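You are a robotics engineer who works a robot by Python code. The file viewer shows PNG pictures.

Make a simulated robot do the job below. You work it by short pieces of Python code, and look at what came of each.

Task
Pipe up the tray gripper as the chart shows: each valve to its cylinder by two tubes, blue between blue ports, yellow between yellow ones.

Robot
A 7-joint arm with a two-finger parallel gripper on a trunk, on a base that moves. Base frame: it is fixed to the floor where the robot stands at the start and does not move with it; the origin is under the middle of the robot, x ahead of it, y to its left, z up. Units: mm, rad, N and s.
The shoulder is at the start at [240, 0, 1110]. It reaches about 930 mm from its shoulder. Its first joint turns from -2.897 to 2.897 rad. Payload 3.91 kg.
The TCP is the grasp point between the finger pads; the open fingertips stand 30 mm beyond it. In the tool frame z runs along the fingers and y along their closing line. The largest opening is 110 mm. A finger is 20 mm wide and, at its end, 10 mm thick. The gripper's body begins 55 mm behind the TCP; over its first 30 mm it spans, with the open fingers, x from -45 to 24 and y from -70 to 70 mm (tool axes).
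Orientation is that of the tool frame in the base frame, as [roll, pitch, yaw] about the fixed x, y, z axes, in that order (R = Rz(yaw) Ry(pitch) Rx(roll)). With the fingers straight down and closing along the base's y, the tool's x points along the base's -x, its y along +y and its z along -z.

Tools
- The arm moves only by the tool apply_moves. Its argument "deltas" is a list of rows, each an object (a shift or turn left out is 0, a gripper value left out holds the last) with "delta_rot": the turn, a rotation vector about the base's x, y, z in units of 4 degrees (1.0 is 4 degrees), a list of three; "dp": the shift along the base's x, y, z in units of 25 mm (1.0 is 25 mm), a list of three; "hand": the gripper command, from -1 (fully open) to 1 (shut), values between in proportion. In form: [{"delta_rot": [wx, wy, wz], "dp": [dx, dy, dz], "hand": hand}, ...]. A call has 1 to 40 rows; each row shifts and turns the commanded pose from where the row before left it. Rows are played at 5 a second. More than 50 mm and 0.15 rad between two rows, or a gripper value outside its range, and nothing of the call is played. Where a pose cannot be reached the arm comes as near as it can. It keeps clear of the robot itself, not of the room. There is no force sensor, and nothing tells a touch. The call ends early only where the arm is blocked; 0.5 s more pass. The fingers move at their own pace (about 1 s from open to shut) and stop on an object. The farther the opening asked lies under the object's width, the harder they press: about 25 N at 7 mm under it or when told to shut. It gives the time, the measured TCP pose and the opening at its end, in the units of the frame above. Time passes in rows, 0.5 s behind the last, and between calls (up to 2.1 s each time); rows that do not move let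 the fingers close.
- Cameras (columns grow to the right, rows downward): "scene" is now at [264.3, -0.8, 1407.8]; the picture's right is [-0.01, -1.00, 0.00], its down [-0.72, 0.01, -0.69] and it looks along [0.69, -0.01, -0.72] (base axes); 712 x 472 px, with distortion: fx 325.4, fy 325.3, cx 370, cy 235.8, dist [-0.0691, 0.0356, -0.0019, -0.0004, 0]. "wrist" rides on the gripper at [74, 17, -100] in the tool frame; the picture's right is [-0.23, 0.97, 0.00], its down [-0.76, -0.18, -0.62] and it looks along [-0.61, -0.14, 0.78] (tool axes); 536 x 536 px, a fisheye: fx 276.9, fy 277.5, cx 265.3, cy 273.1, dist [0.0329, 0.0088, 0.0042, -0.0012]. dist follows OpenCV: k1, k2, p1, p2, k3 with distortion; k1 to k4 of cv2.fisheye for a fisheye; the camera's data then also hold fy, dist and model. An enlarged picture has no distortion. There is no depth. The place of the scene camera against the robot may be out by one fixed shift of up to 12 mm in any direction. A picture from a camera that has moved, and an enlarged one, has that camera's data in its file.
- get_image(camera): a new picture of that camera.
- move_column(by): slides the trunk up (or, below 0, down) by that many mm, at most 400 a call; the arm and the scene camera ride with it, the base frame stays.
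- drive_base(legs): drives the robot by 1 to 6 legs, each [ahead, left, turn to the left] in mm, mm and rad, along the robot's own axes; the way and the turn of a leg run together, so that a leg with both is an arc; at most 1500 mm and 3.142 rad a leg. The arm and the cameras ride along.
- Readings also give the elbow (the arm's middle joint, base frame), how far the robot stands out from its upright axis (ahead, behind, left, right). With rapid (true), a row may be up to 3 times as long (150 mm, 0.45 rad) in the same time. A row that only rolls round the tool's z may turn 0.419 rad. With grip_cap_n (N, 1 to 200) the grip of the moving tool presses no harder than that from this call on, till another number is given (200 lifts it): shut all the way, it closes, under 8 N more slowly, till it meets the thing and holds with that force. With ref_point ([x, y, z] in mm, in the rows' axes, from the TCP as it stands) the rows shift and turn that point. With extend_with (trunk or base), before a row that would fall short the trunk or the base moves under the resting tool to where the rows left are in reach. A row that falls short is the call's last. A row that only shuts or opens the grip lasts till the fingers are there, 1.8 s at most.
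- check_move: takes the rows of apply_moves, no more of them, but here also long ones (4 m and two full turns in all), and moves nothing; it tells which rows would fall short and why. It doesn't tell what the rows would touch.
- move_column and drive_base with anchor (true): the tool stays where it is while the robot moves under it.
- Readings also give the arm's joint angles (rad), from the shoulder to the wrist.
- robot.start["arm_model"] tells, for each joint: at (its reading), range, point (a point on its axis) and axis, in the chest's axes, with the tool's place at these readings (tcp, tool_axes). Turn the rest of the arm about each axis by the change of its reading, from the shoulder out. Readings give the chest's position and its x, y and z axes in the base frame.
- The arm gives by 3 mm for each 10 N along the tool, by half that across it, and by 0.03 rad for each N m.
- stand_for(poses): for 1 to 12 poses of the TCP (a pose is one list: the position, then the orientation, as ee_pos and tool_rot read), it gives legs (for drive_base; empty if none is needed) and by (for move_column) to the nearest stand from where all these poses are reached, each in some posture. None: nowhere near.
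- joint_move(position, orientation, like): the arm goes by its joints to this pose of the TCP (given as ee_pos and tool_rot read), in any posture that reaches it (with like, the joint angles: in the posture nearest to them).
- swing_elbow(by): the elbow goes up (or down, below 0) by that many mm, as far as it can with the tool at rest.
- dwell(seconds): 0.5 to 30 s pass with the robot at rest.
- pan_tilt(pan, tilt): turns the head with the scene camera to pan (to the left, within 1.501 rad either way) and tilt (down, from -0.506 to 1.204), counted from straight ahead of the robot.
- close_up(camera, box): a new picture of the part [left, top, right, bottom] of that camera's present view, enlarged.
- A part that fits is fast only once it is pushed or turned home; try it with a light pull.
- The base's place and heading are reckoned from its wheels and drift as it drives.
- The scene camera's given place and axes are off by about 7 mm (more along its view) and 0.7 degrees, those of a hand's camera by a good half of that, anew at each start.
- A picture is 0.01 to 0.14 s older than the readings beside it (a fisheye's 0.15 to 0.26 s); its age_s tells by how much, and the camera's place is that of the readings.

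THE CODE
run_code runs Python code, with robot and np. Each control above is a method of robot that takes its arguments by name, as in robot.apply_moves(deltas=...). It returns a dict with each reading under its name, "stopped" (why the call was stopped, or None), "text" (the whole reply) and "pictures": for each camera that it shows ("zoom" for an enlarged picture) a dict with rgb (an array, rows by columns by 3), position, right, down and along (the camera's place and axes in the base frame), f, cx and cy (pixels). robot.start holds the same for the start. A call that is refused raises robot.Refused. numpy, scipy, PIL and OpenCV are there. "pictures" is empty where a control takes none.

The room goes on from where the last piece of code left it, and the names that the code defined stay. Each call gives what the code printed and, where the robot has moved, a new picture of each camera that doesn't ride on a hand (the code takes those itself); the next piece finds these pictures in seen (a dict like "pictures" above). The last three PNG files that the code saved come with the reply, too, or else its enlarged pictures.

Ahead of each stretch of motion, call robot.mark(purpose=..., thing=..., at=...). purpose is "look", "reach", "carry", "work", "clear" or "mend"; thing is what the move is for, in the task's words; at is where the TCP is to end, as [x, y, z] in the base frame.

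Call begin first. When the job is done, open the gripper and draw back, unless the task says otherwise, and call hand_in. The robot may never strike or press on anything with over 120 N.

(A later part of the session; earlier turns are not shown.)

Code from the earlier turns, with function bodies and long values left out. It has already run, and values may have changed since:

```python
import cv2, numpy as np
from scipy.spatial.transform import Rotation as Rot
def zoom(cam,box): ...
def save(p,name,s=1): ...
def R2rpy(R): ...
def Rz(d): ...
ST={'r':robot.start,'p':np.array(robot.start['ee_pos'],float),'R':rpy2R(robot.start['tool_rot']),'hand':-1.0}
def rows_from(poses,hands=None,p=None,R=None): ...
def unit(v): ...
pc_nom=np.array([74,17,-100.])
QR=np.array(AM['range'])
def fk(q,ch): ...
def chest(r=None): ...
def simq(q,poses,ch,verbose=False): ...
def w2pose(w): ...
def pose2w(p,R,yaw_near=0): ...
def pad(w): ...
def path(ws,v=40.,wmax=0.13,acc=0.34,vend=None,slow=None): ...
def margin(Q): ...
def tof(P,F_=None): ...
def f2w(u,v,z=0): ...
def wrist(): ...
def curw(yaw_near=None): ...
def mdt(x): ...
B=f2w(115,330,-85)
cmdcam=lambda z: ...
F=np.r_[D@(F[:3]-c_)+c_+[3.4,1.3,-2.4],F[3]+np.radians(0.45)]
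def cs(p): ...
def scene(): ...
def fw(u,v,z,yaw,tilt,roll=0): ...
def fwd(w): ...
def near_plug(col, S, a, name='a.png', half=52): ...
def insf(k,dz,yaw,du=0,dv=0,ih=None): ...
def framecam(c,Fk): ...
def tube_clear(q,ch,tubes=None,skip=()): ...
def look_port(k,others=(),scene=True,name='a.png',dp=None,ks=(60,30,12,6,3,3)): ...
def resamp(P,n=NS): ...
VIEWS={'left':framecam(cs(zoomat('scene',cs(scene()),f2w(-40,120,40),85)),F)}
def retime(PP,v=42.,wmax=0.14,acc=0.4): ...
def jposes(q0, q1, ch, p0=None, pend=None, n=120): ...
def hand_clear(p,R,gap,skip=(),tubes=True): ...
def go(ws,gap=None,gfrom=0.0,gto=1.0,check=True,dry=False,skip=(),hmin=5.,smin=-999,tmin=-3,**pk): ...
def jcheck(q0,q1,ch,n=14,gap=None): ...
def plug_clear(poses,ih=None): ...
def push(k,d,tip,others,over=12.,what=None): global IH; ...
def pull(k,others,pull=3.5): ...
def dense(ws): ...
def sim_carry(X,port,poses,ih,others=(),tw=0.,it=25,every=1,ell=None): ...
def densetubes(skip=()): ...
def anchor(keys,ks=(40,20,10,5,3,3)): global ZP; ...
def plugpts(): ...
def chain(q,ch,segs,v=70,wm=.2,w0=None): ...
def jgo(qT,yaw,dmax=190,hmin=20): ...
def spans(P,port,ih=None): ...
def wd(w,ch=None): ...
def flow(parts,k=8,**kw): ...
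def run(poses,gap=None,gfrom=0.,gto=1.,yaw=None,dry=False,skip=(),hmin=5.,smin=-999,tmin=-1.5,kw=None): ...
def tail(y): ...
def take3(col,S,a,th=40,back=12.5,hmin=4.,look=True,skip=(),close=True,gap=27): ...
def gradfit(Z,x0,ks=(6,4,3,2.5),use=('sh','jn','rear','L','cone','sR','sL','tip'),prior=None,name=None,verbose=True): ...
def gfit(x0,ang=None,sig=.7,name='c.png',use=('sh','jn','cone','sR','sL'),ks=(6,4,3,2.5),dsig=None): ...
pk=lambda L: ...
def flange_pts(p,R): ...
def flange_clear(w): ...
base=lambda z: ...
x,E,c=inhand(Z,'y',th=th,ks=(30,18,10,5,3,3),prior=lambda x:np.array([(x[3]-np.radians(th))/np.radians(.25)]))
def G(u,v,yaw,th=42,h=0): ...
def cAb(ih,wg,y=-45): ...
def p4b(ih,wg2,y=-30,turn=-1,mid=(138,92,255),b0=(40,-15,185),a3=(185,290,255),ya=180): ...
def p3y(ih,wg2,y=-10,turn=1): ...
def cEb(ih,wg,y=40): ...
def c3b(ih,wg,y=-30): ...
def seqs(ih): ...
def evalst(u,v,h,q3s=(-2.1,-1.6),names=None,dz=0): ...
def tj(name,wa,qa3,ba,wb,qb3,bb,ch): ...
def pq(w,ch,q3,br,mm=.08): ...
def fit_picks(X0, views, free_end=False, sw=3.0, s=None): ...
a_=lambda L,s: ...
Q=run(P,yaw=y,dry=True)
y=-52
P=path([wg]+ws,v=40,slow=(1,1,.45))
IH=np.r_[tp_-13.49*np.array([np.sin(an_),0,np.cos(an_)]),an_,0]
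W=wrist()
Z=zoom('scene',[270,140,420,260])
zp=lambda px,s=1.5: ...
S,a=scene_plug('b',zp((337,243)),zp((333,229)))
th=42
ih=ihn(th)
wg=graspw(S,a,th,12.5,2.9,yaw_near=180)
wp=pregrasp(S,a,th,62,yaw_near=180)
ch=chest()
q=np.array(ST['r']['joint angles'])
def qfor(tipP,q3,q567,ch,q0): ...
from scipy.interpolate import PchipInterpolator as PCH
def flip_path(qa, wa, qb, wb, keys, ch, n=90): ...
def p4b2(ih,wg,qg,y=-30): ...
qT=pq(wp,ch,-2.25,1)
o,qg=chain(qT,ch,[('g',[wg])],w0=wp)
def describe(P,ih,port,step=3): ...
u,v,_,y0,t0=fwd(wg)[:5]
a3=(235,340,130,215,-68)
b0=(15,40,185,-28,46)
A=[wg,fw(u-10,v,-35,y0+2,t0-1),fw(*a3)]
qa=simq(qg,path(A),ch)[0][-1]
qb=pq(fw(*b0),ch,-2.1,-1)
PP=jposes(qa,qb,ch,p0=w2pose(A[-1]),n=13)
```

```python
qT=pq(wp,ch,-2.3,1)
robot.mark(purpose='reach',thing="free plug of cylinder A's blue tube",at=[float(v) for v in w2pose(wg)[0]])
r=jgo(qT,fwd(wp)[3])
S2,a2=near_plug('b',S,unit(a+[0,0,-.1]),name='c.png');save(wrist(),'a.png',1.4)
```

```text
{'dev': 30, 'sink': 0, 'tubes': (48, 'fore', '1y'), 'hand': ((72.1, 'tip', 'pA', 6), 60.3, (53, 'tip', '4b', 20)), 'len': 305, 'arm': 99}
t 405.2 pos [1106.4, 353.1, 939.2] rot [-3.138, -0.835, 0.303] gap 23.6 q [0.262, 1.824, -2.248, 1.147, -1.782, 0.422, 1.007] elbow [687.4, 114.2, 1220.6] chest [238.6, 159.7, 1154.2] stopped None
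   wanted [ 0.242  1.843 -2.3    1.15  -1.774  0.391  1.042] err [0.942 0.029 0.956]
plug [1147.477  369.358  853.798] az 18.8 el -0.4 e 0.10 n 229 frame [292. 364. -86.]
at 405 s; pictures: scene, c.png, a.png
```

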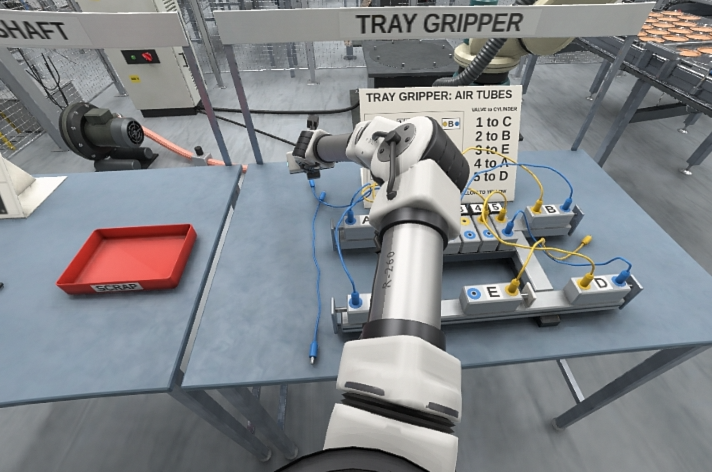

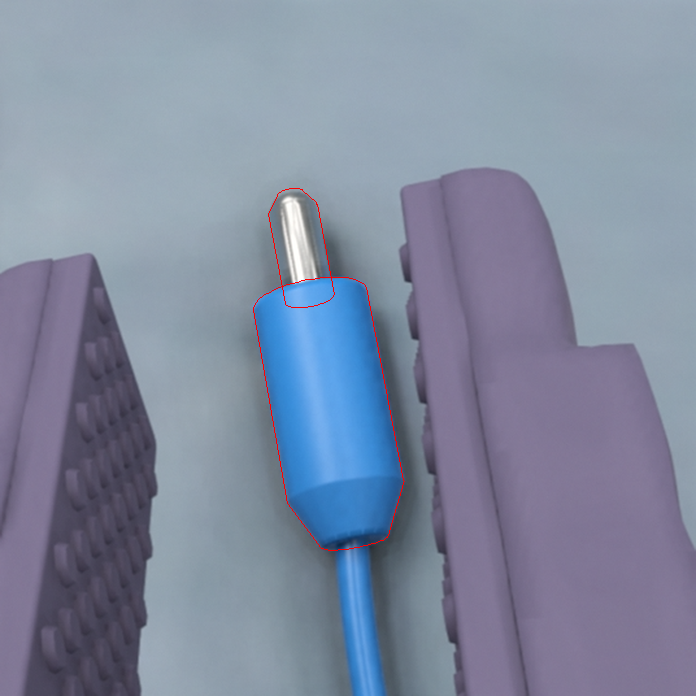

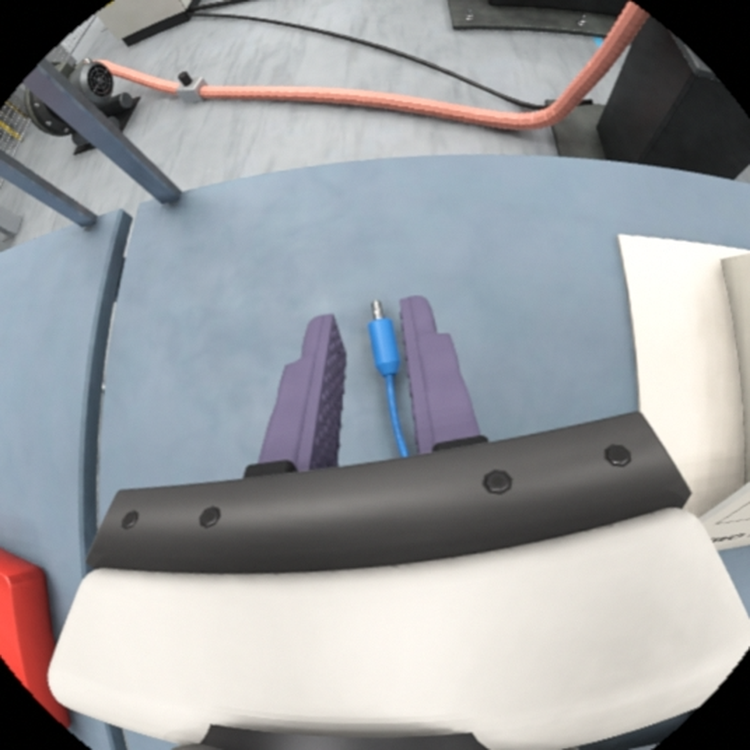

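```python
x=take3('b',S2,a2,th,look=False,gap=24);IH=gfit(IH,np.radians(42),.35);IHg=IH.copy()
```

```text
rows 7 | sim err 0.0 marg [2.6  0.35 0.28 0.98 1.03 1.59 1.98] end [ 0.21  1.69 -2.28  1.02 -1.83  0.35  1.  ] 
  hand (73.6, 'body', 'chart', 6) table 1.1 tubes (8, 'tip', '4b', 6) | arm 54 ('wrist', 'pA') tubes (5, 'finger', '4b') | every row is in reach
t 407.0 pos [1114.5, 358.4, 877.4] rot [3.138, -0.841, 0.328] gap 23.8 q [0.253, 1.63, -2.152, 1.021, -1.937, 0.422, 0.967] elbow [697.5, 121.6, 1159.3] chest [239.0, 160.9, 1156.9] stopped None
   err [-0.281  0.116  0.664] [-0.07 -0.22 -0.19]
in hand: shoulder [ 6.051  0.507 41.361] angle 41.73 side -0.29 | tips 12.5 behind shoulder, axis 3.0 below tips, y at grip 0.60 e 0.15 309
corner z 849.9 last tweak [0. 0. 0.]
t 407.8 pos [1114.6, 358.6, 877.4] rot [3.138, -0.841, 0.328] gap 12.6 q [0.253, 1.632, -2.152, 1.021, -1.939, 0.422, 0.967] elbow [697.5, 121.6, 1159.3] chest [239.1, 160.9, 1156.9] stopped None
in hand: shoulder [ 5.793 -0.386 41.048] angle 41.89 side -0.01 | tips 12.1 behind shoulder, axis 3.1 below tips, y at grip -0.38 e 0.22 123
grad: shoulder [ 5.535 -0.532 41.694] angle 41.6 side 0.2 | behind 12.4 below 3.6 y -0.60 tip [14.5   -0.483 51.787] {'sh': (24, 0.0), 'jn': (18, 0.0), 'cone': (8, 0.2), 'sR': (9, -0.5), 'sL': (10, 0.9)}
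at 408 s; pictures: scene, a.png, b.png, c.png
```

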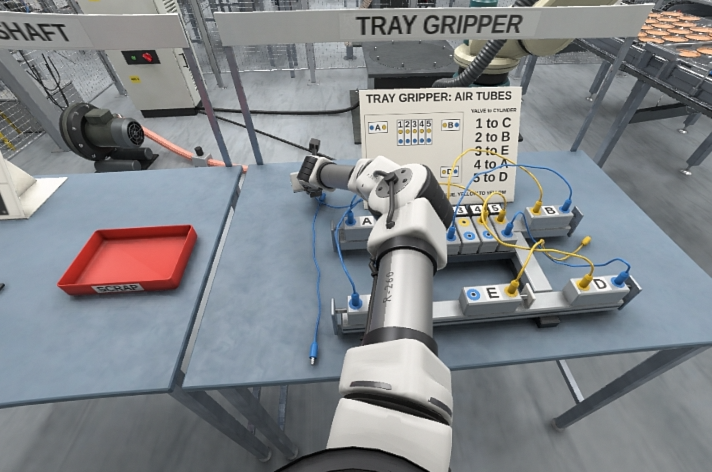

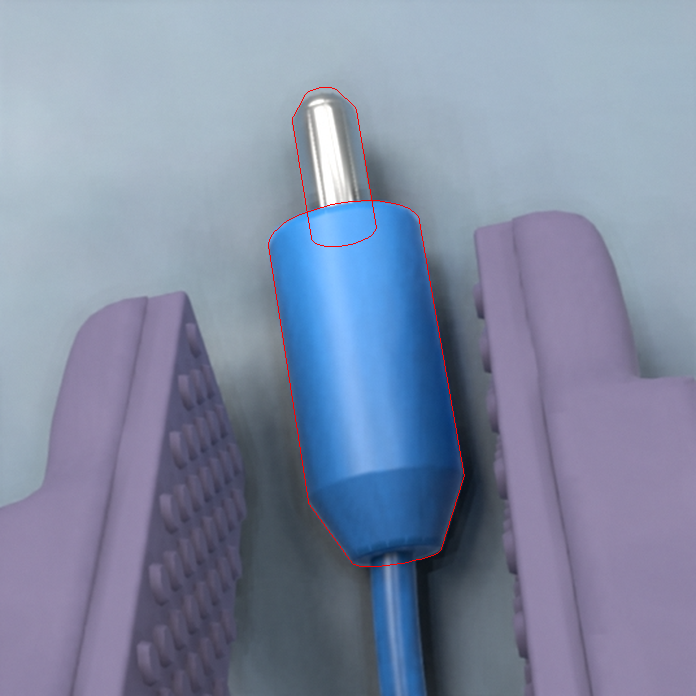

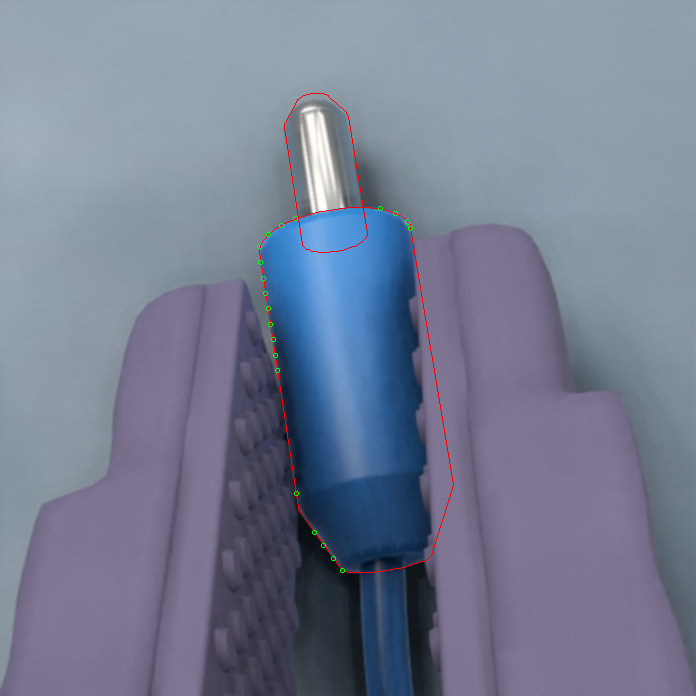

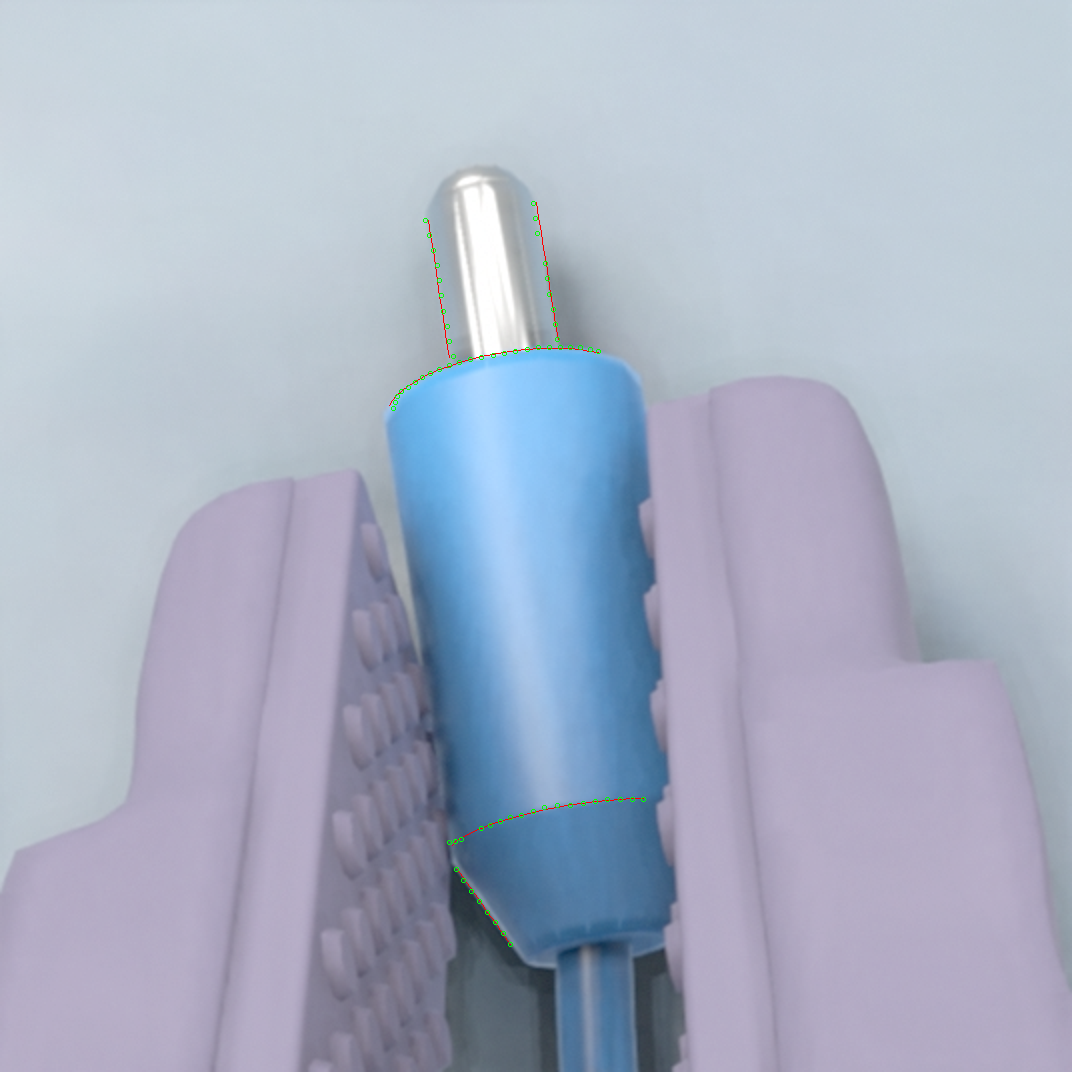

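```python
IH=np.array([5.75,-.35,41.1,np.radians(41.8),0.]);IHg=IH.copy();wg=curw();u,v,_,y0,t0=fwd(wg)[:5]
b0=fw(35,45,180,-22,50)
robot.mark(purpose='carry',thing="blue tube's second plug to valve 4's blue port",at=[float(v) for v in w2pose(pad(insf('4b',26,-30)))[0]])
r=go([fw(u-10,v,-35,y0+2,t0-1),fw(238,342,125,210,-64)],v=42,slow=(1,0,.6),skip=('4b',))
ch=chest();q=np.array(ST['r']['joint angles']);qb=pq(b0,ch,-2.1,-1);PP=jposes(q,qb,ch,n=13);j=jcheck(q,qb,ch,gap=13);print(q.round(2),qb.round(2),j);describe(PP,IH,'Ab',1)
```

```text
rows 9 | sim err 0.0 marg [2.29 0.17 0.42 1.   0.94 1.57 2.05] end [ 0.57  2.   -2.08  1.43 -1.61  0.07  0.59] 
  hand (73.8, 'body', 'chart', 0) table 3.4 tubes (98, 'body', '4y', 5) | arm 58 ('wrist', 'pA') tubes (5, 'fore', '1y') | every row is in reach
t 410.1 pos [1074.2, 325.7, 1079.8] rot [-3.134, -1.115, 0.635] gap 12.6 q [0.634, 1.866, -1.892, 1.429, -1.676, 0.22, 0.496] elbow [645.7, 2.6, 1251.8] chest [239.7, 159.5, 1154.8] stopped None
   err [-0.187  0.302  1.545] [0.085 0.206 0.071]
[ 0.63  1.87 -1.89  1.43 -1.68  0.22  0.5 ] [ 1.34  1.97 -1.5   2.02  1.14 -1.06  1.26] {'dev': 143, 'sink': 0, 'tubes': (61, 'wrist', '1y'), 'hand': ((106.5, 'body', 'chart', 0), 218.8, (77, 'tip', '2b', 23)), 'len': 495, 'arm': 145}
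[249, 349, 125] tool (30, -26) plug (30, 16) span 234
[236, 352, 157] tool (35, -20) plug (21, 19) span 239
[228, 345, 194] tool (36, -13) plug (10, 20) span 251
[223, 327, 232] tool (34, -7) plug (0, 17) span 269
[220, 298, 264] tool (30, -1) plug (-10, 12) span 288
[217, 261, 288] tool (24, 3) plug (-18, 3) span 306
[211, 218, 301] tool (16, 4) plug (-25, -7) span 320
[202, 174, 302] tool (7, 3) plug (-29, -18) span 327
[186, 131, 290] tool (-1, -2) plug (-33, -30) span 328
[163, 94, 268] tool (-8, -9) plug (-35, -43) span 321
[131, 66, 237] tool (-14, -18) plug (-36, -56) span 306
[89, 49, 203] tool (-18, -28) plug (-34, -69) span 287
[39, 43, 168] tool (-22, -40) plug (-22, -82) span 267
at 410 s; pictures: scene
```

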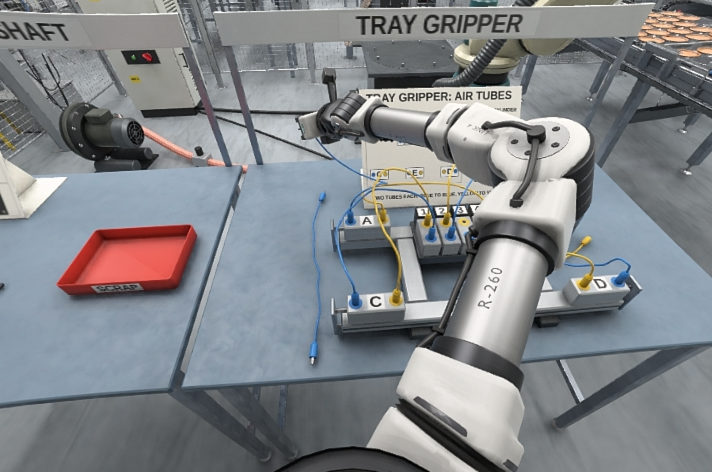

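```python
r=jgo(qb,-22)
W=wrist();S_=scene();save(W,'a.png',1.5);Z=zoom('scene',[300,90,520,260]);save(Z,'b.png',1.5)
y=-30;B=[insf('4b',130,y,-8,68),insf('4b',62,y,-22,66),insf('4b',35,y,-15,38),insf('4b',27,y,-2,6),insf('4b',26,y)]
P=path([curw()]+B,v=30,slow=(1,.6,.45));Q=run(P,yaw=y,dry=True,skip=('4b',));print(plug_clear(P),spans(P,'Ab'))
print([hand_clear(p,R,13,('4b',))[2] for p,R in P]);print([hand_clear(p,R,13,('4b',))[0] for p,R in P[4:]])
```

```text
{'dev': 143, 'sink': 0, 'tubes': (61, 'wrist', '1y'), 'hand': ((106.5, 'body', 'chart', 0), 218.8, (77, 'tip', '2b', 23)), 'len': 495, 'arm': 145}
Traceback (most recent call last):
  File "code280", line 1, in <module>
    r=jgo(qb,-22)
  File "code162", line 3, in jgo
    r=jmove(qT);ST['yaw']=yaw+np.degrees(F[3])
  File "code27", line 4, in jmove
    r=robot.joint_move(position=[float(v) for v in p],orientation=[float(v) for v in R2rpy(R)],like=[float(v) for v in qt])
Refused: it found no way there; nothing moved
at 410 s; pictures: scene
```

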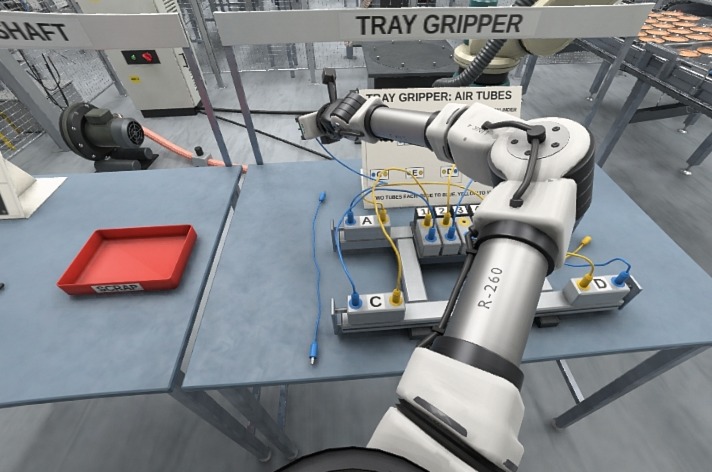

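```python
print(QR.T)
PP=retime(jposes(q,qb,ch,pend=w2pose(b0)),v=40,wmax=.13);print(len(PP));t=robot.check_move(deltas=rows_from(PP));print(t['text'][:900]);Q,E=simq(q,PP,ch);print(E.max(),Q[::3].round(2))
print(robot.stand_for(poses=[[float(v) for v in np.r_[w2pose(b0)[0],R2rpy(w2pose(b0)[1])]]])['text'][:400])
```

```text
[[-2.862 -1.152 -2.566  0.035 -2.862 -2.007 -3.002]
 [ 2.862  2.164  2.566  2.566  2.862  2.007  3.002]]
31
every row is in reach
135.92263255083554 [[ 0.64  1.86 -1.88  1.44 -1.67  0.21  0.52]
 [ 0.72  1.82 -1.78  1.49 -1.54  0.15  0.65]
 [ 0.8   1.73 -1.64  1.55 -1.76  0.13  1.11]
 [ 0.84  1.47 -1.35  1.61 -2.05  0.3   1.48]
 [ 0.81  1.25 -1.1   1.66 -2.29  0.48  1.82]
 [ 0.75  1.09 -0.87  1.72 -2.51  0.66  2.16]
 [ 0.68  1.   -0.7   1.79 -2.69  0.86  2.48]
 [ 0.64  0.94 -0.58  1.85 -2.82  1.1   2.79]
 [ 0.52  0.87 -0.31  1.9  -2.85  1.4   2.88]
 [ 0.39  0.81  0.    1.96 -2.85  1.71  2.88]
 [ 0.34  0.78  0.17  2.03 -2.85  1.92  2.88]]
legs: []
by: 0.0
at 410 s; pictures: scene
```

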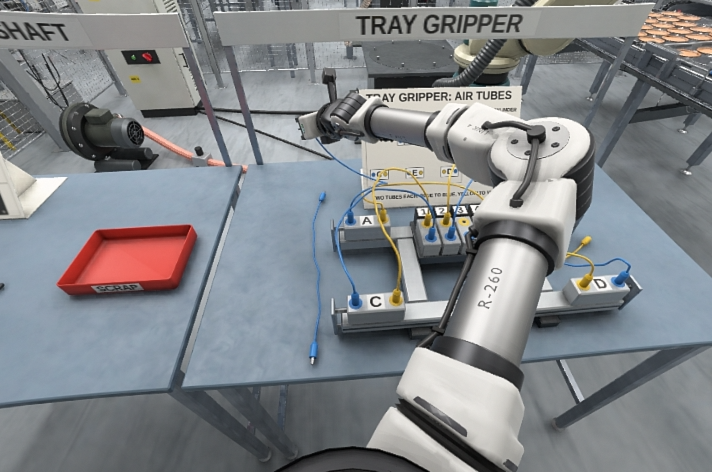

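```python
print({k:v for k,v in t.items() if k!='pictures'})
done=None
for s in (.7,.55,.42):
    qm=q+(qb-q)*s;j=jcheck(q,qm,ch,gap=13);p_,R_=fk(qm,ch)[:2];wm=pose2w(p_,R_,yaw_near=0)
    P=flow([jposes(qm,qb,ch,p0=(p_,R_),pend=w2pose(b0))],v=40,wmax=.13);Q,E=simq(qm,P,ch);print(s,qm.round(2),j['dev'],'then',E.max().round(1),Q[-1].round(2))
    if E.max()>2: continue
    try: r=jgo(qm,wm[3]-np.degrees(F[3]));done=s;break
    except robot.Refused as e: print('refused',e)
print(done)
```

```text
{'stopped': None, 'text': 'every row is in reach', 'every row is in reach': ''}
0.7 [ 1.13  1.94 -1.62  1.84  0.29 -0.68  1.03] 74 then 0.0 [ 1.34  1.99 -1.51  2.02  1.15 -1.04  1.27]
{'dev': 74, 'sink': 0, 'tubes': (61, 'wrist', '1y'), 'hand': ((103.6, 'body', 'chart', 0), 215.0, (87, 'cam', '1y', 23)), 'len': 322, 'arm': 145}
refused it found no way there; nothing moved
0.55 [ 1.02  1.93 -1.68  1.76 -0.13 -0.48  0.92] 47 then 0.0 [ 1.34  2.05 -1.55  2.02  1.17 -0.99  1.3 ]
{'dev': 47, 'sink': 0, 'tubes': (61, 'wrist', '1y'), 'hand': ((102.2, 'body', 'chart', 0), 213.2, (106, 'body', '4b', 0)), 'len': 248, 'arm': 145}
t 412.9 pos [1039.3, 179.2, 1241.7] rot [-1.499, 0.436, -1.236] gap 12.6 q [1.025, 1.883, -1.642, 1.754, -0.091, -0.482, 0.836] elbow [558.9, -98.8, 1266.3] chest [238.4, 161.0, 1156.0] stopped None
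   wanted [ 1.021  1.925 -1.676  1.756 -0.128 -0.484  0.919] err [-2.14  -0.885 -0.684]
0.55
at 413 s; pictures: scene
```

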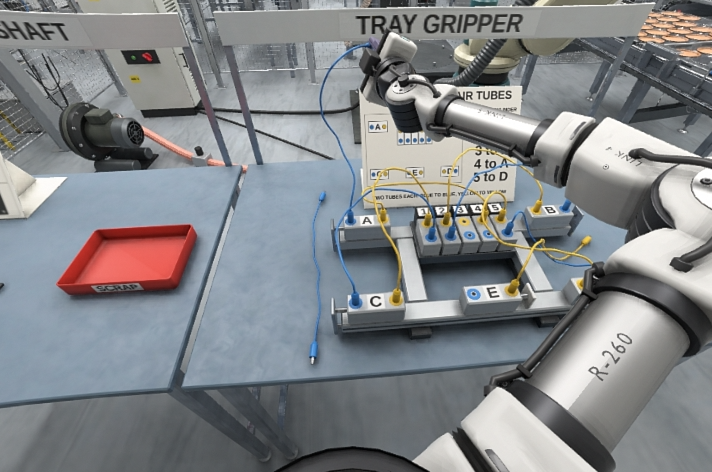

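```python
q=np.array(ST['r']['joint angles']);y=-30;b1=fw(25,42,178,-26,46);qb=pq(b1,ch,-2.1,-1)
B=[b1,insf('4b',128,y,-6,68),insf('4b',62,y,-22,66)];B2=[insf('4b',35,y,-15,38),insf('4b',27,y,-2,6),insf('4b',26,y)]
P=flow([jposes(q,qb,ch,pend=w2pose(b1)),dense(B)],v=38,wmax=.14);Q=run(P,yaw=y,dry=True,skip=('4b',));print(spans(P,'Ab'))
print([hand_clear(p,R,13,('4b',))[2] for p,R in P[-8:]])
P2=path([B[-1]]+B2,v=16);print([hand_clear(p,R,13,('4b',))[0] for p,R in P2],[hand_clear(p,R,13,('4b',))[2] for p,R in P2],plug_clear(P2))
out,tw=sim_carry(resamp(np.array([[22,252,30],[30,250,90],[70,255,150],[110,265,220],[150,250,290],[180,215,310]]),22),'Ab',P+P2,IH,densetubes(('4b',))+plugpts());print(np.degrees(tw),out[-1][::2].round().astype(int).tolist())
```

```text
rows 18 | sim err 0.0 marg [1.36 0.16 0.92 0.29 1.61 0.86 1.54] end [ 1.5   1.91 -1.63  2.27  1.04 -1.12  1.46] 
  hand (39.7, 'tip', 'plug 2b', 17) table 159.4 tubes (7, 'finger', '5y', 17) | arm 148 ('flange', 'E') tubes (1, 'finger', '5y') | every row is in reach
[326, 328, 329, 329, 328, 325, 320, 314, 306, 297, 288, 279, 271, 269, 267, 259, 254, 252]
[(93, 'tip', '2y'), (84, 'tip', '2y'), (77, 'tip', '2b'), (68, 'tip', '5y'), (41, 'tip', '5y'), (15, 'tip', '5y'), (7, 'tip', '5y'), (7, 'finger', '5y')]
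[(37.2, 'tip', 'plug 2b'), (31.1, 'tip', 'plug 2b'), (24.3, 'tip', 'plug 2b'), (26.0, 'tip', 'plug 2b'), (35.5, 'finger', 'plug 2b'), (33.8, 'tip', 'valves'), (26.6, 'tip', 'plug 5b'), (23.8, 'tip', 'plug 5b')] [(5, 'finger', '5y'), (1, 'finger', '5y'), (-1, 'finger', '5y'), (1, 'finger', '5y'), (0, 'finger', '5y'), (0, 'finger', '5y'), (1, 'finger', '5y'), (0, 'finger', '5y')] (np.float64(12.5), 'valves', 7)
-57.97880902096676 [[22, 252, 30], [14, 248, 67], [-8, 233, 95], [-35, 209, 108], [-59, 179, 111], [-77, 145, 111], [-88, 108, 113], [-89, 69, 117], [-81, 31, 118], [-67, -4, 112], [-50, -31, 92], [-42, -42, 56]]
at 413 s; pictures: scene
```

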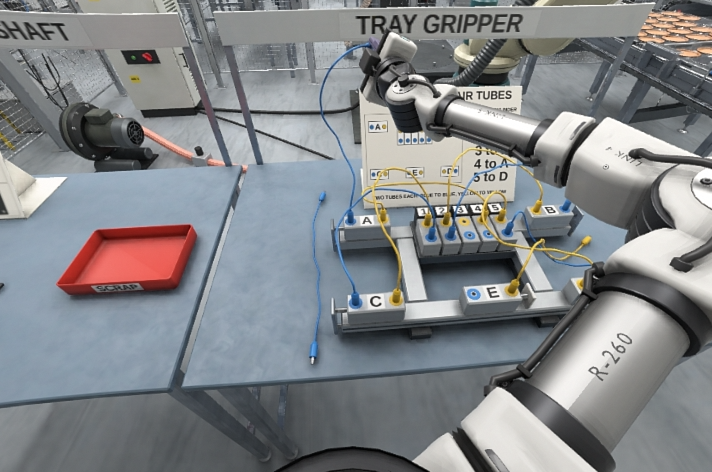

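```python
X00=resamp(np.array([[22,252,30],[35,245,80],[70,265,130],[110,295,200],[140,280,290],[178,205,312]]),22)
for t1 in (18,26):
    b1=fw(55,35,175,-24,t1);qb=pq(b1,ch,-2.1,-1);w3=pad(insf('4b',62,y,-22,66));w3[4]=36
    B=[b1,fw(-25,28,140,y,t1+4),w3];P=flow([jposes(q,qb,ch,pend=w2pose(b1)),dense(B)],v=38,wmax=.14);Q=run(P,yaw=y,dry=True,skip=('4b',));print(spans(P,'Ab'))
    P2=path([B[-1]]+B2,v=16);out,tw=sim_carry(X00,'Ab',P+P2,IH,densetubes(('4b',))+plugpts());print(np.degrees(tw),out[len(P)-1][::3].round().astype(int).tolist(),out[-1][::3].round().astype(int).tolist())
```

```text
rows 21 | sim err 0.0 marg [1.4  0.06 0.82 0.36 1.05 0.69 1.58] end [ 1.47  2.09 -1.7   2.21  1.26 -0.97  1.42] 
  hand (40.7, 'tip', 'plug 2b', 20) table 160.2 tubes (7, 'finger', '5y', 20) | arm 158 ('flange', 'E') tubes (2, 'finger', '5y') | every row is in reach
[328, 334, 343, 350, 356, 359, 360, 359, 355, 349, 340, 329, 317, 302, 287, 273, 266, 261, 256, 253, 252]
-44.614604867223484 [[22, 252, 30], [47, 237, 78], [85, 196, 91], [101, 141, 92], [86, 87, 102], [46, 50, 122], [-7, 31, 134], [-57, 23, 110]] [[22, 252, 30], [42, 231, 78], [71, 185, 92], [84, 128, 90], [73, 72, 93], [41, 25, 105], [-2, -14, 107], [-39, -40, 75]]
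rows 20 | sim err 0.1 marg [1.4  0.02 0.84 0.36 1.15 0.84 1.57] end [ 1.46  2.12 -1.72  2.21  1.27 -0.94  1.43] 
  hand (40.7, 'tip', 'plug 2b', 19) table 160.2 tubes (7, 'finger', '5y', 19) | arm 158 ('flange', 'E') tubes (2, 'finger', '5y') | every row is in reach
[327, 332, 339, 344, 347, 348, 347, 345, 340, 333, 324, 313, 301, 287, 273, 266, 261, 256, 253, 252]
-44.412639260089264 [[22, 252, 30], [47, 237, 78], [85, 196, 91], [101, 141, 92], [86, 87, 102], [46, 50, 122], [-7, 31, 134], [-57, 23, 110]] [[22, 252, 30], [42, 231, 78], [71, 185, 92], [84, 128, 90], [73, 72, 93], [41, 25, 105], [-2, -14, 107], [-39, -40, 75]]
at 413 s; pictures: scene
```

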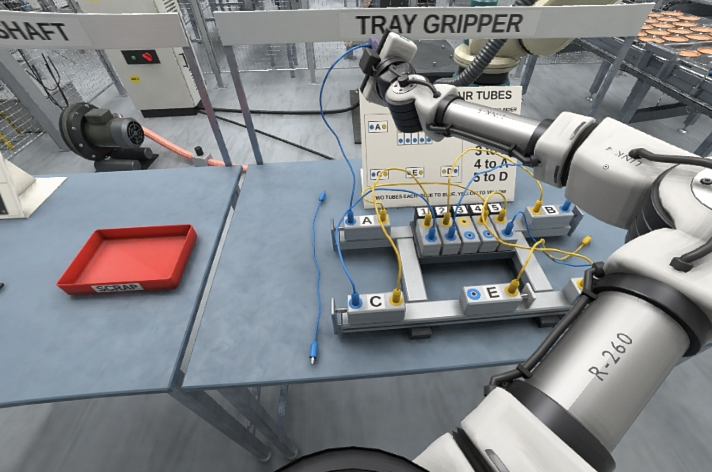

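```python
b1=fw(58,45,165,-24,26);qb=pq(b1,ch,-2.1,-1);w3=pad(insf('4b',62,y,-22,67));w3[4]=36
B=[b1,fw(-25,30,138,y,30),w3];P=flow([jposes(q,qb,ch,pend=w2pose(b1)),dense(B)],v=38,wmax=.14);print(spans(P,'Ab'))
r=run(P,yaw=y,skip=('4b',))
W=wrist();S_=scene();save(W,'a.png',1.5);Z=zoom('scene',[320,110,560,290]);save(Z,'b.png',1.5);VIEWS['4bW']=framecam(cmdcam(W),F);VIEWS['4bZ']=framecam(cs(Z),F)
```

```text
[327, 331, 337, 341, 343, 343, 342, 338, 332, 324, 314, 302, 289, 275, 263, 260, 258, 254, 252, 251]
rows 20 | sim err 0.0 marg [1.4  0.04 0.84 0.36 1.18 0.83 1.57] end [ 1.46  2.09 -1.7   2.21  1.26 -0.97  1.43] 
  hand (40.7, 'tip', 'plug 2b', 19) table 160.2 tubes (8, 'finger', '5y', 19) | arm 158 ('flange', 'E') tubes (3, 'finger', '5y') | every row is in reach
t 417.4 pos [815.6, -0.7, 1038.9] rot [3.141, 0.626, 2.733] gap 12.6 q [1.478, 1.759, -1.522, 2.204, 1.152, -1.285, 1.29] elbow [422.5, -181.9, 1223.9] chest [238.3, 160.9, 1156.0] stopped None
   err [ 1.549 -0.479  0.418] [ 0.078  0.111 -0.094]
at 417 s; pictures: scene, a.png, b.png
```

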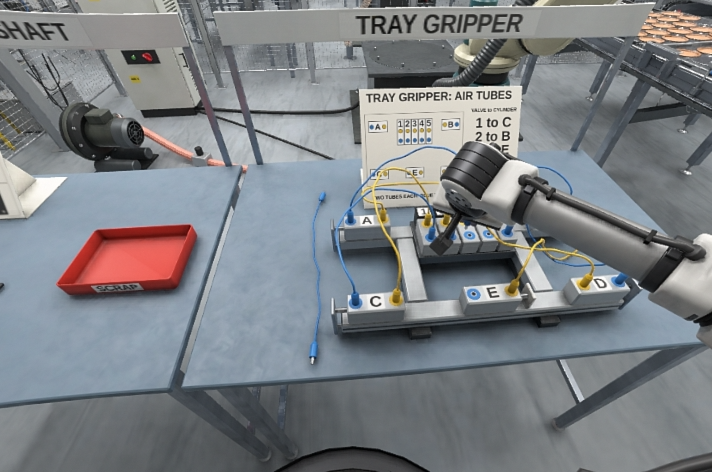

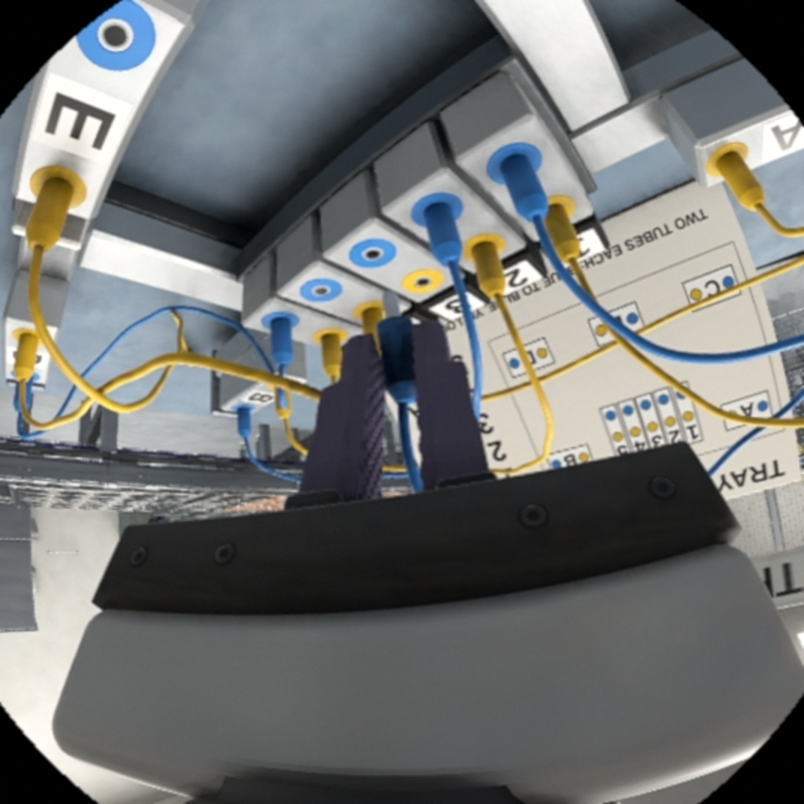

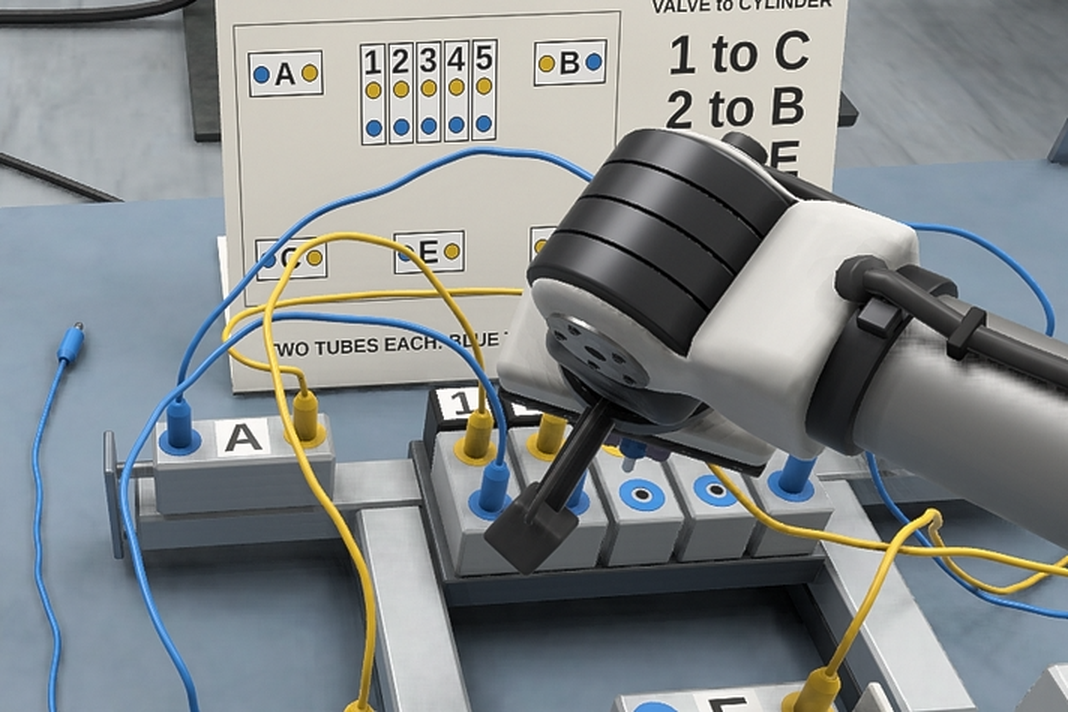

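```python
off=anchor(('3b','4b','3y','2b','1b','Eb'));of=Rz(-np.degrees(F[3]))@off;print(of)
B2=[insf('4b',38-of[2],y,-15-of[0],38-of[1]),insf('4b',28-of[2],y,-2-of[0],6-of[1]),insf('4b',26-of[2],y,-of[0],-of[1])]
r=go(B2,v=16,skip=('4b',),slow=(1,.5,.5))
oth=('3b','3y','5b','4y','2b');ST['off']=off;Zb=zoom('wrist',[215,180,315,280]);d0=np.linalg.norm(IHg[:3]-pc_nom)
def hover_fit(x0,use=('sh','jn','sR','sL'),name='b.png',ks=(3,2.5,2)):
    d0=np.linalg.norm(x0[:3]-pc_nom);Zb=zoom('wrist',[215,180,315,280])
    return gradfit(Zb,x0,ks=ks,use=use,name=name,prior=lambda x:np.array([(x[3]-x0[3])/np.radians(.3),(np.linalg.norm(x[:3]-pc_nom)-d0)/.2,(x[4]-x0[4])/.01*.6]))
IH=hover_fit(IHg);d,tip,Zh=look_port('4b',oth);save(wrist(),'c.png',1.4)
```

```text
pnp [ 1.291  0.218 -3.606  0.003 -0.013  0.006] [('3b', 110, 0.22), ('4b', 110, 0.29), ('3y', 111, 0.23), ('2b', 88, 0.25), ('1b', 87, 0.29)]
tips - commanded [-3.294  1.598  0.67 ] turn [ 0.275  0.178 -0.752]
[-3.085  1.972  0.67 ]
rows 9 | sim err 0.0 marg [1.34 0.41 0.92 0.34 1.74 0.73 1.68] end [ 1.53  1.68 -1.64  2.1   0.95 -1.12  1.22] 
  hand (21.5, 'tip', 'plug 5b', 8) table 122.8 tubes (-1, 'finger', '5y', 7) | arm 115 ('flange', 'E') tubes (-9, 'finger', '5y') | every row is in reach
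t 419.5 pos [845.4, -64.5, 1000.2] rot [3.14, 0.73, 2.738] gap 12.6 q [1.525, 1.682, -1.642, 2.1, 0.949, -1.121, 1.22] elbow [408.8, -186.2, 1191.2] chest [238.4, 160.9, 1156.5] stopped None
   err [0.555 0.359 0.295] [ 0.052 -0.051  0.234]
grad: shoulder [ 5.598 -0.423 41.14 ] angle 40.7 side -0.4 | behind 12.1 below 3.0 y -0.29 tip [14.406 -0.526 51.371] {'sh': (23, 0.2), 'jn': (19, 0.0), 'sR': (8, -0.0), 'sL': (10, -0.0)}
pnp [ 0.254 -0.839 -1.91   0.002 -0.01   0.003] [('4b', 111, 0.56), ('3b', 110, 0.36), ('3y', 111, 0.37), ('5b', 69, 0.24), ('4y', 84, 0.54), ('2b', 86, 0.26)]
shoulder - port [-2.29   0.208 25.131] tip [-2.133  0.055 11.639] | tool - commanded [-5.505  2.028 -0.223]
at 420 s; pictures: scene, b.png, a.png, c.png
```

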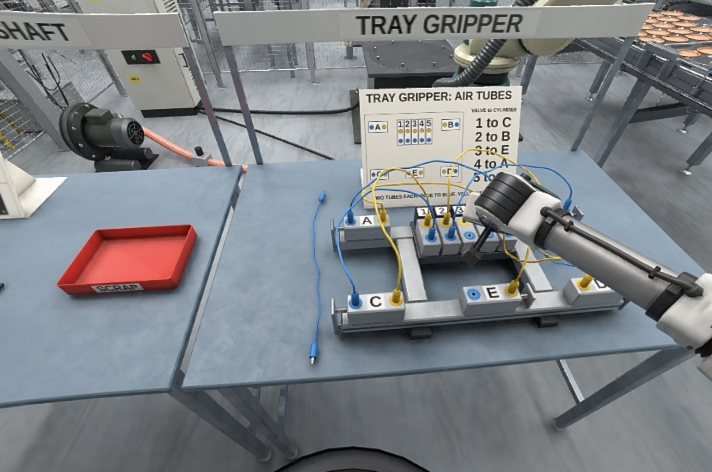

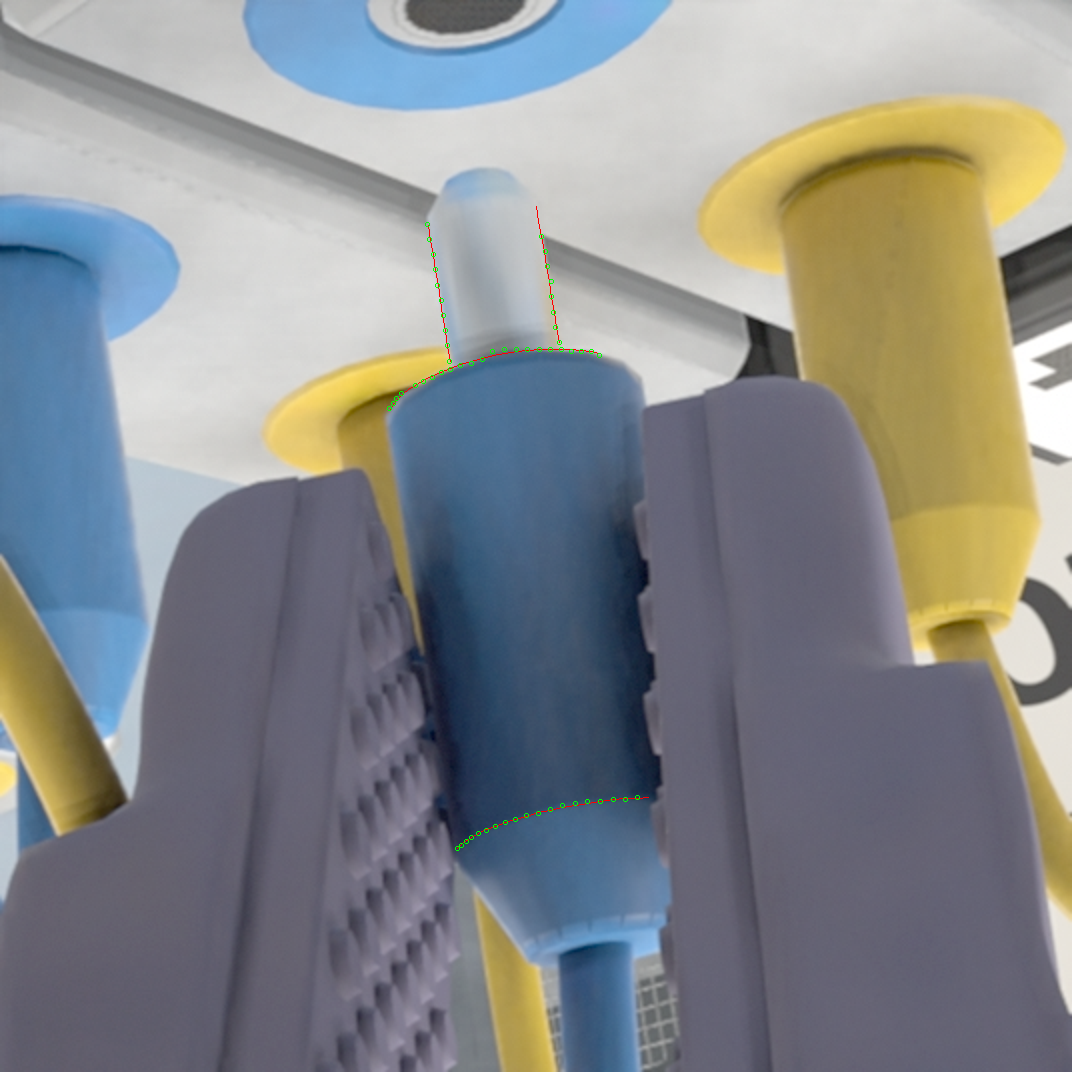

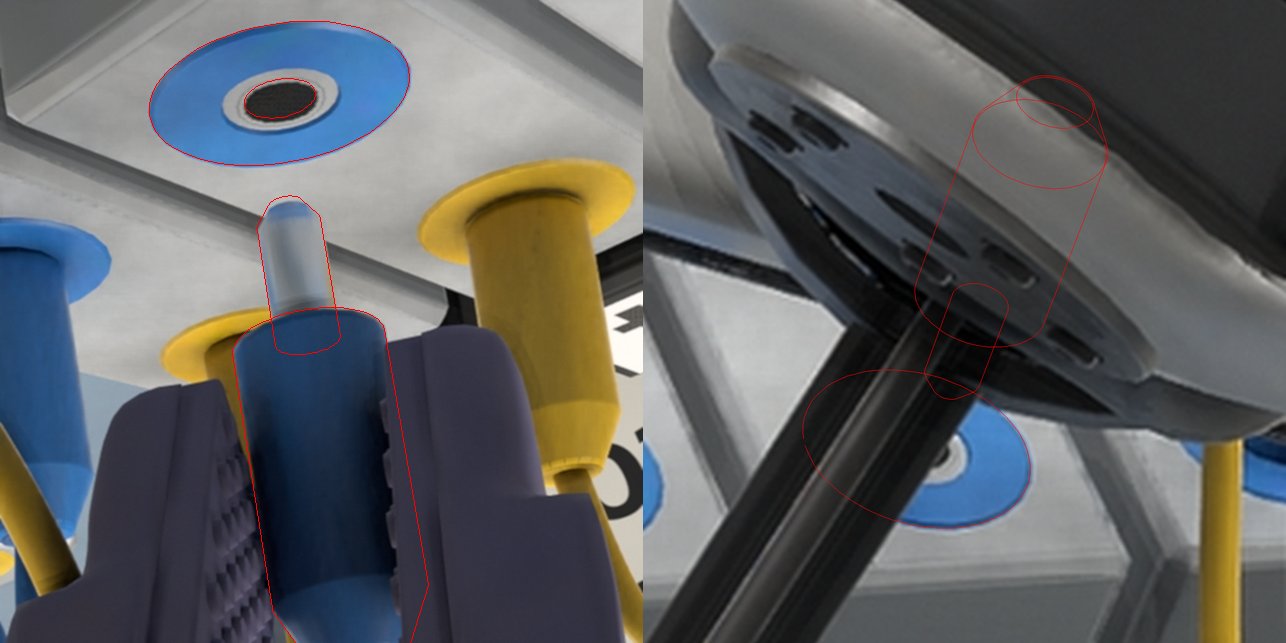

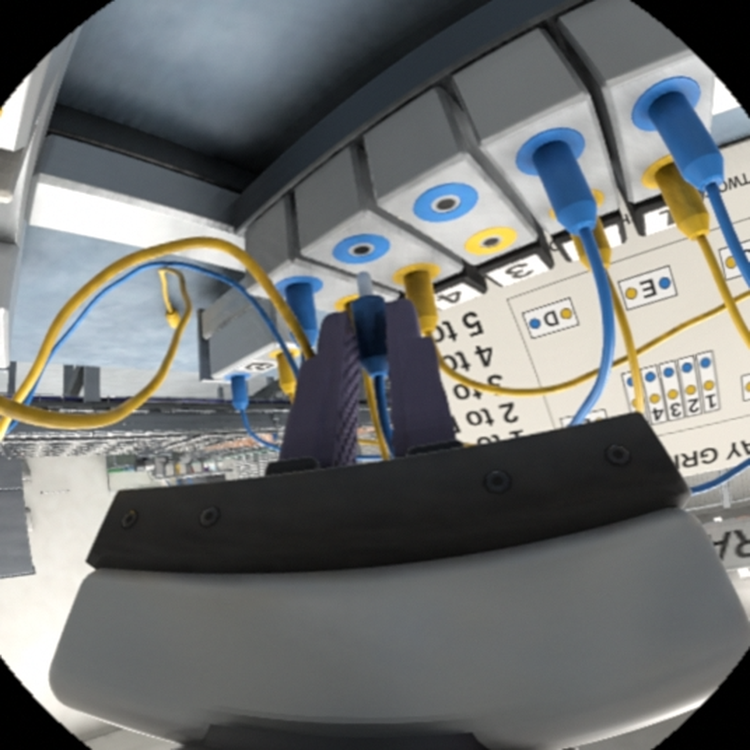

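```python
import inspect
hh=push('4b',d,tip,oth,over=12,what='blue tube from A into valve 4')
print(hh)
if abs(hh)<0.9: print(pull('4b',oth))
```

```text
tilt fix 0.9 hand (19.3, 'tip', 'plug 5b', 2) (-1, 'body', '5y', 2)
t 421.4 pos [847.9, -65.2, 975.1] rot [3.134, 0.741, 2.735] gap 12.8 q [1.517, 1.632, -1.696, 2.091, 0.864, -1.098, 1.243] elbow [410.4, -191.3, 1175.9] chest [236.5, 160.7, 1155.8] stopped None
   err [ 0.361  0.26  11.974] [-0.612 -1.401  0.288]
pnp [ 0.12  -2.904 -0.77  -0.018 -0.004  0.005] [('4b', 43, 0.35), ('3b', 111, 0.55), ('3y', 110, 0.66), ('5b', 44, 0.21), ('4y', 43, 0.85), ('2b', 84, 0.32)]
shoulder - port [-0.195 -0.003 -0.084] tip [  0.063  -0.125 -13.575] | tool - commanded [-6.383  2.285 11.207]
plug stands -0.18 over the port (e 0.27 n 88)
-0.17685678915504432
t 422.6 pos [848.0, -65.1, 975.7] rot [3.137, 0.706, 2.732] gap 12.7 q [1.51, 1.642, -1.681, 2.077, 0.92, -1.112, 1.216] elbow [415.2, -188.1, 1177.6] chest [239.0, 160.4, 1156.3] stopped None
   err [ 0.461  0.36  -2.926] [0.067 0.491 0.005]
pnp [ 1.448  0.613  0.173  0.004 -0.011  0.001] [('4b', 43, 0.37), ('3b', 111, 0.63), ('3y', 111, 0.6), ('5b', 44, 0.24), ('4y', 44, 0.77), ('2b', 85, 0.34)]
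shoulder - port [ 0.05  -0.109  0.013] tip [  0.009  -0.119 -13.481] | tool - commanded [-5.341  1.96  -3.656]
plug stands 0.08 over the port (e 0.33 n 104)
HOLDS | pull taken up 3.4 mm
True
at 423 s; pictures: scene, a.png, b.png
```

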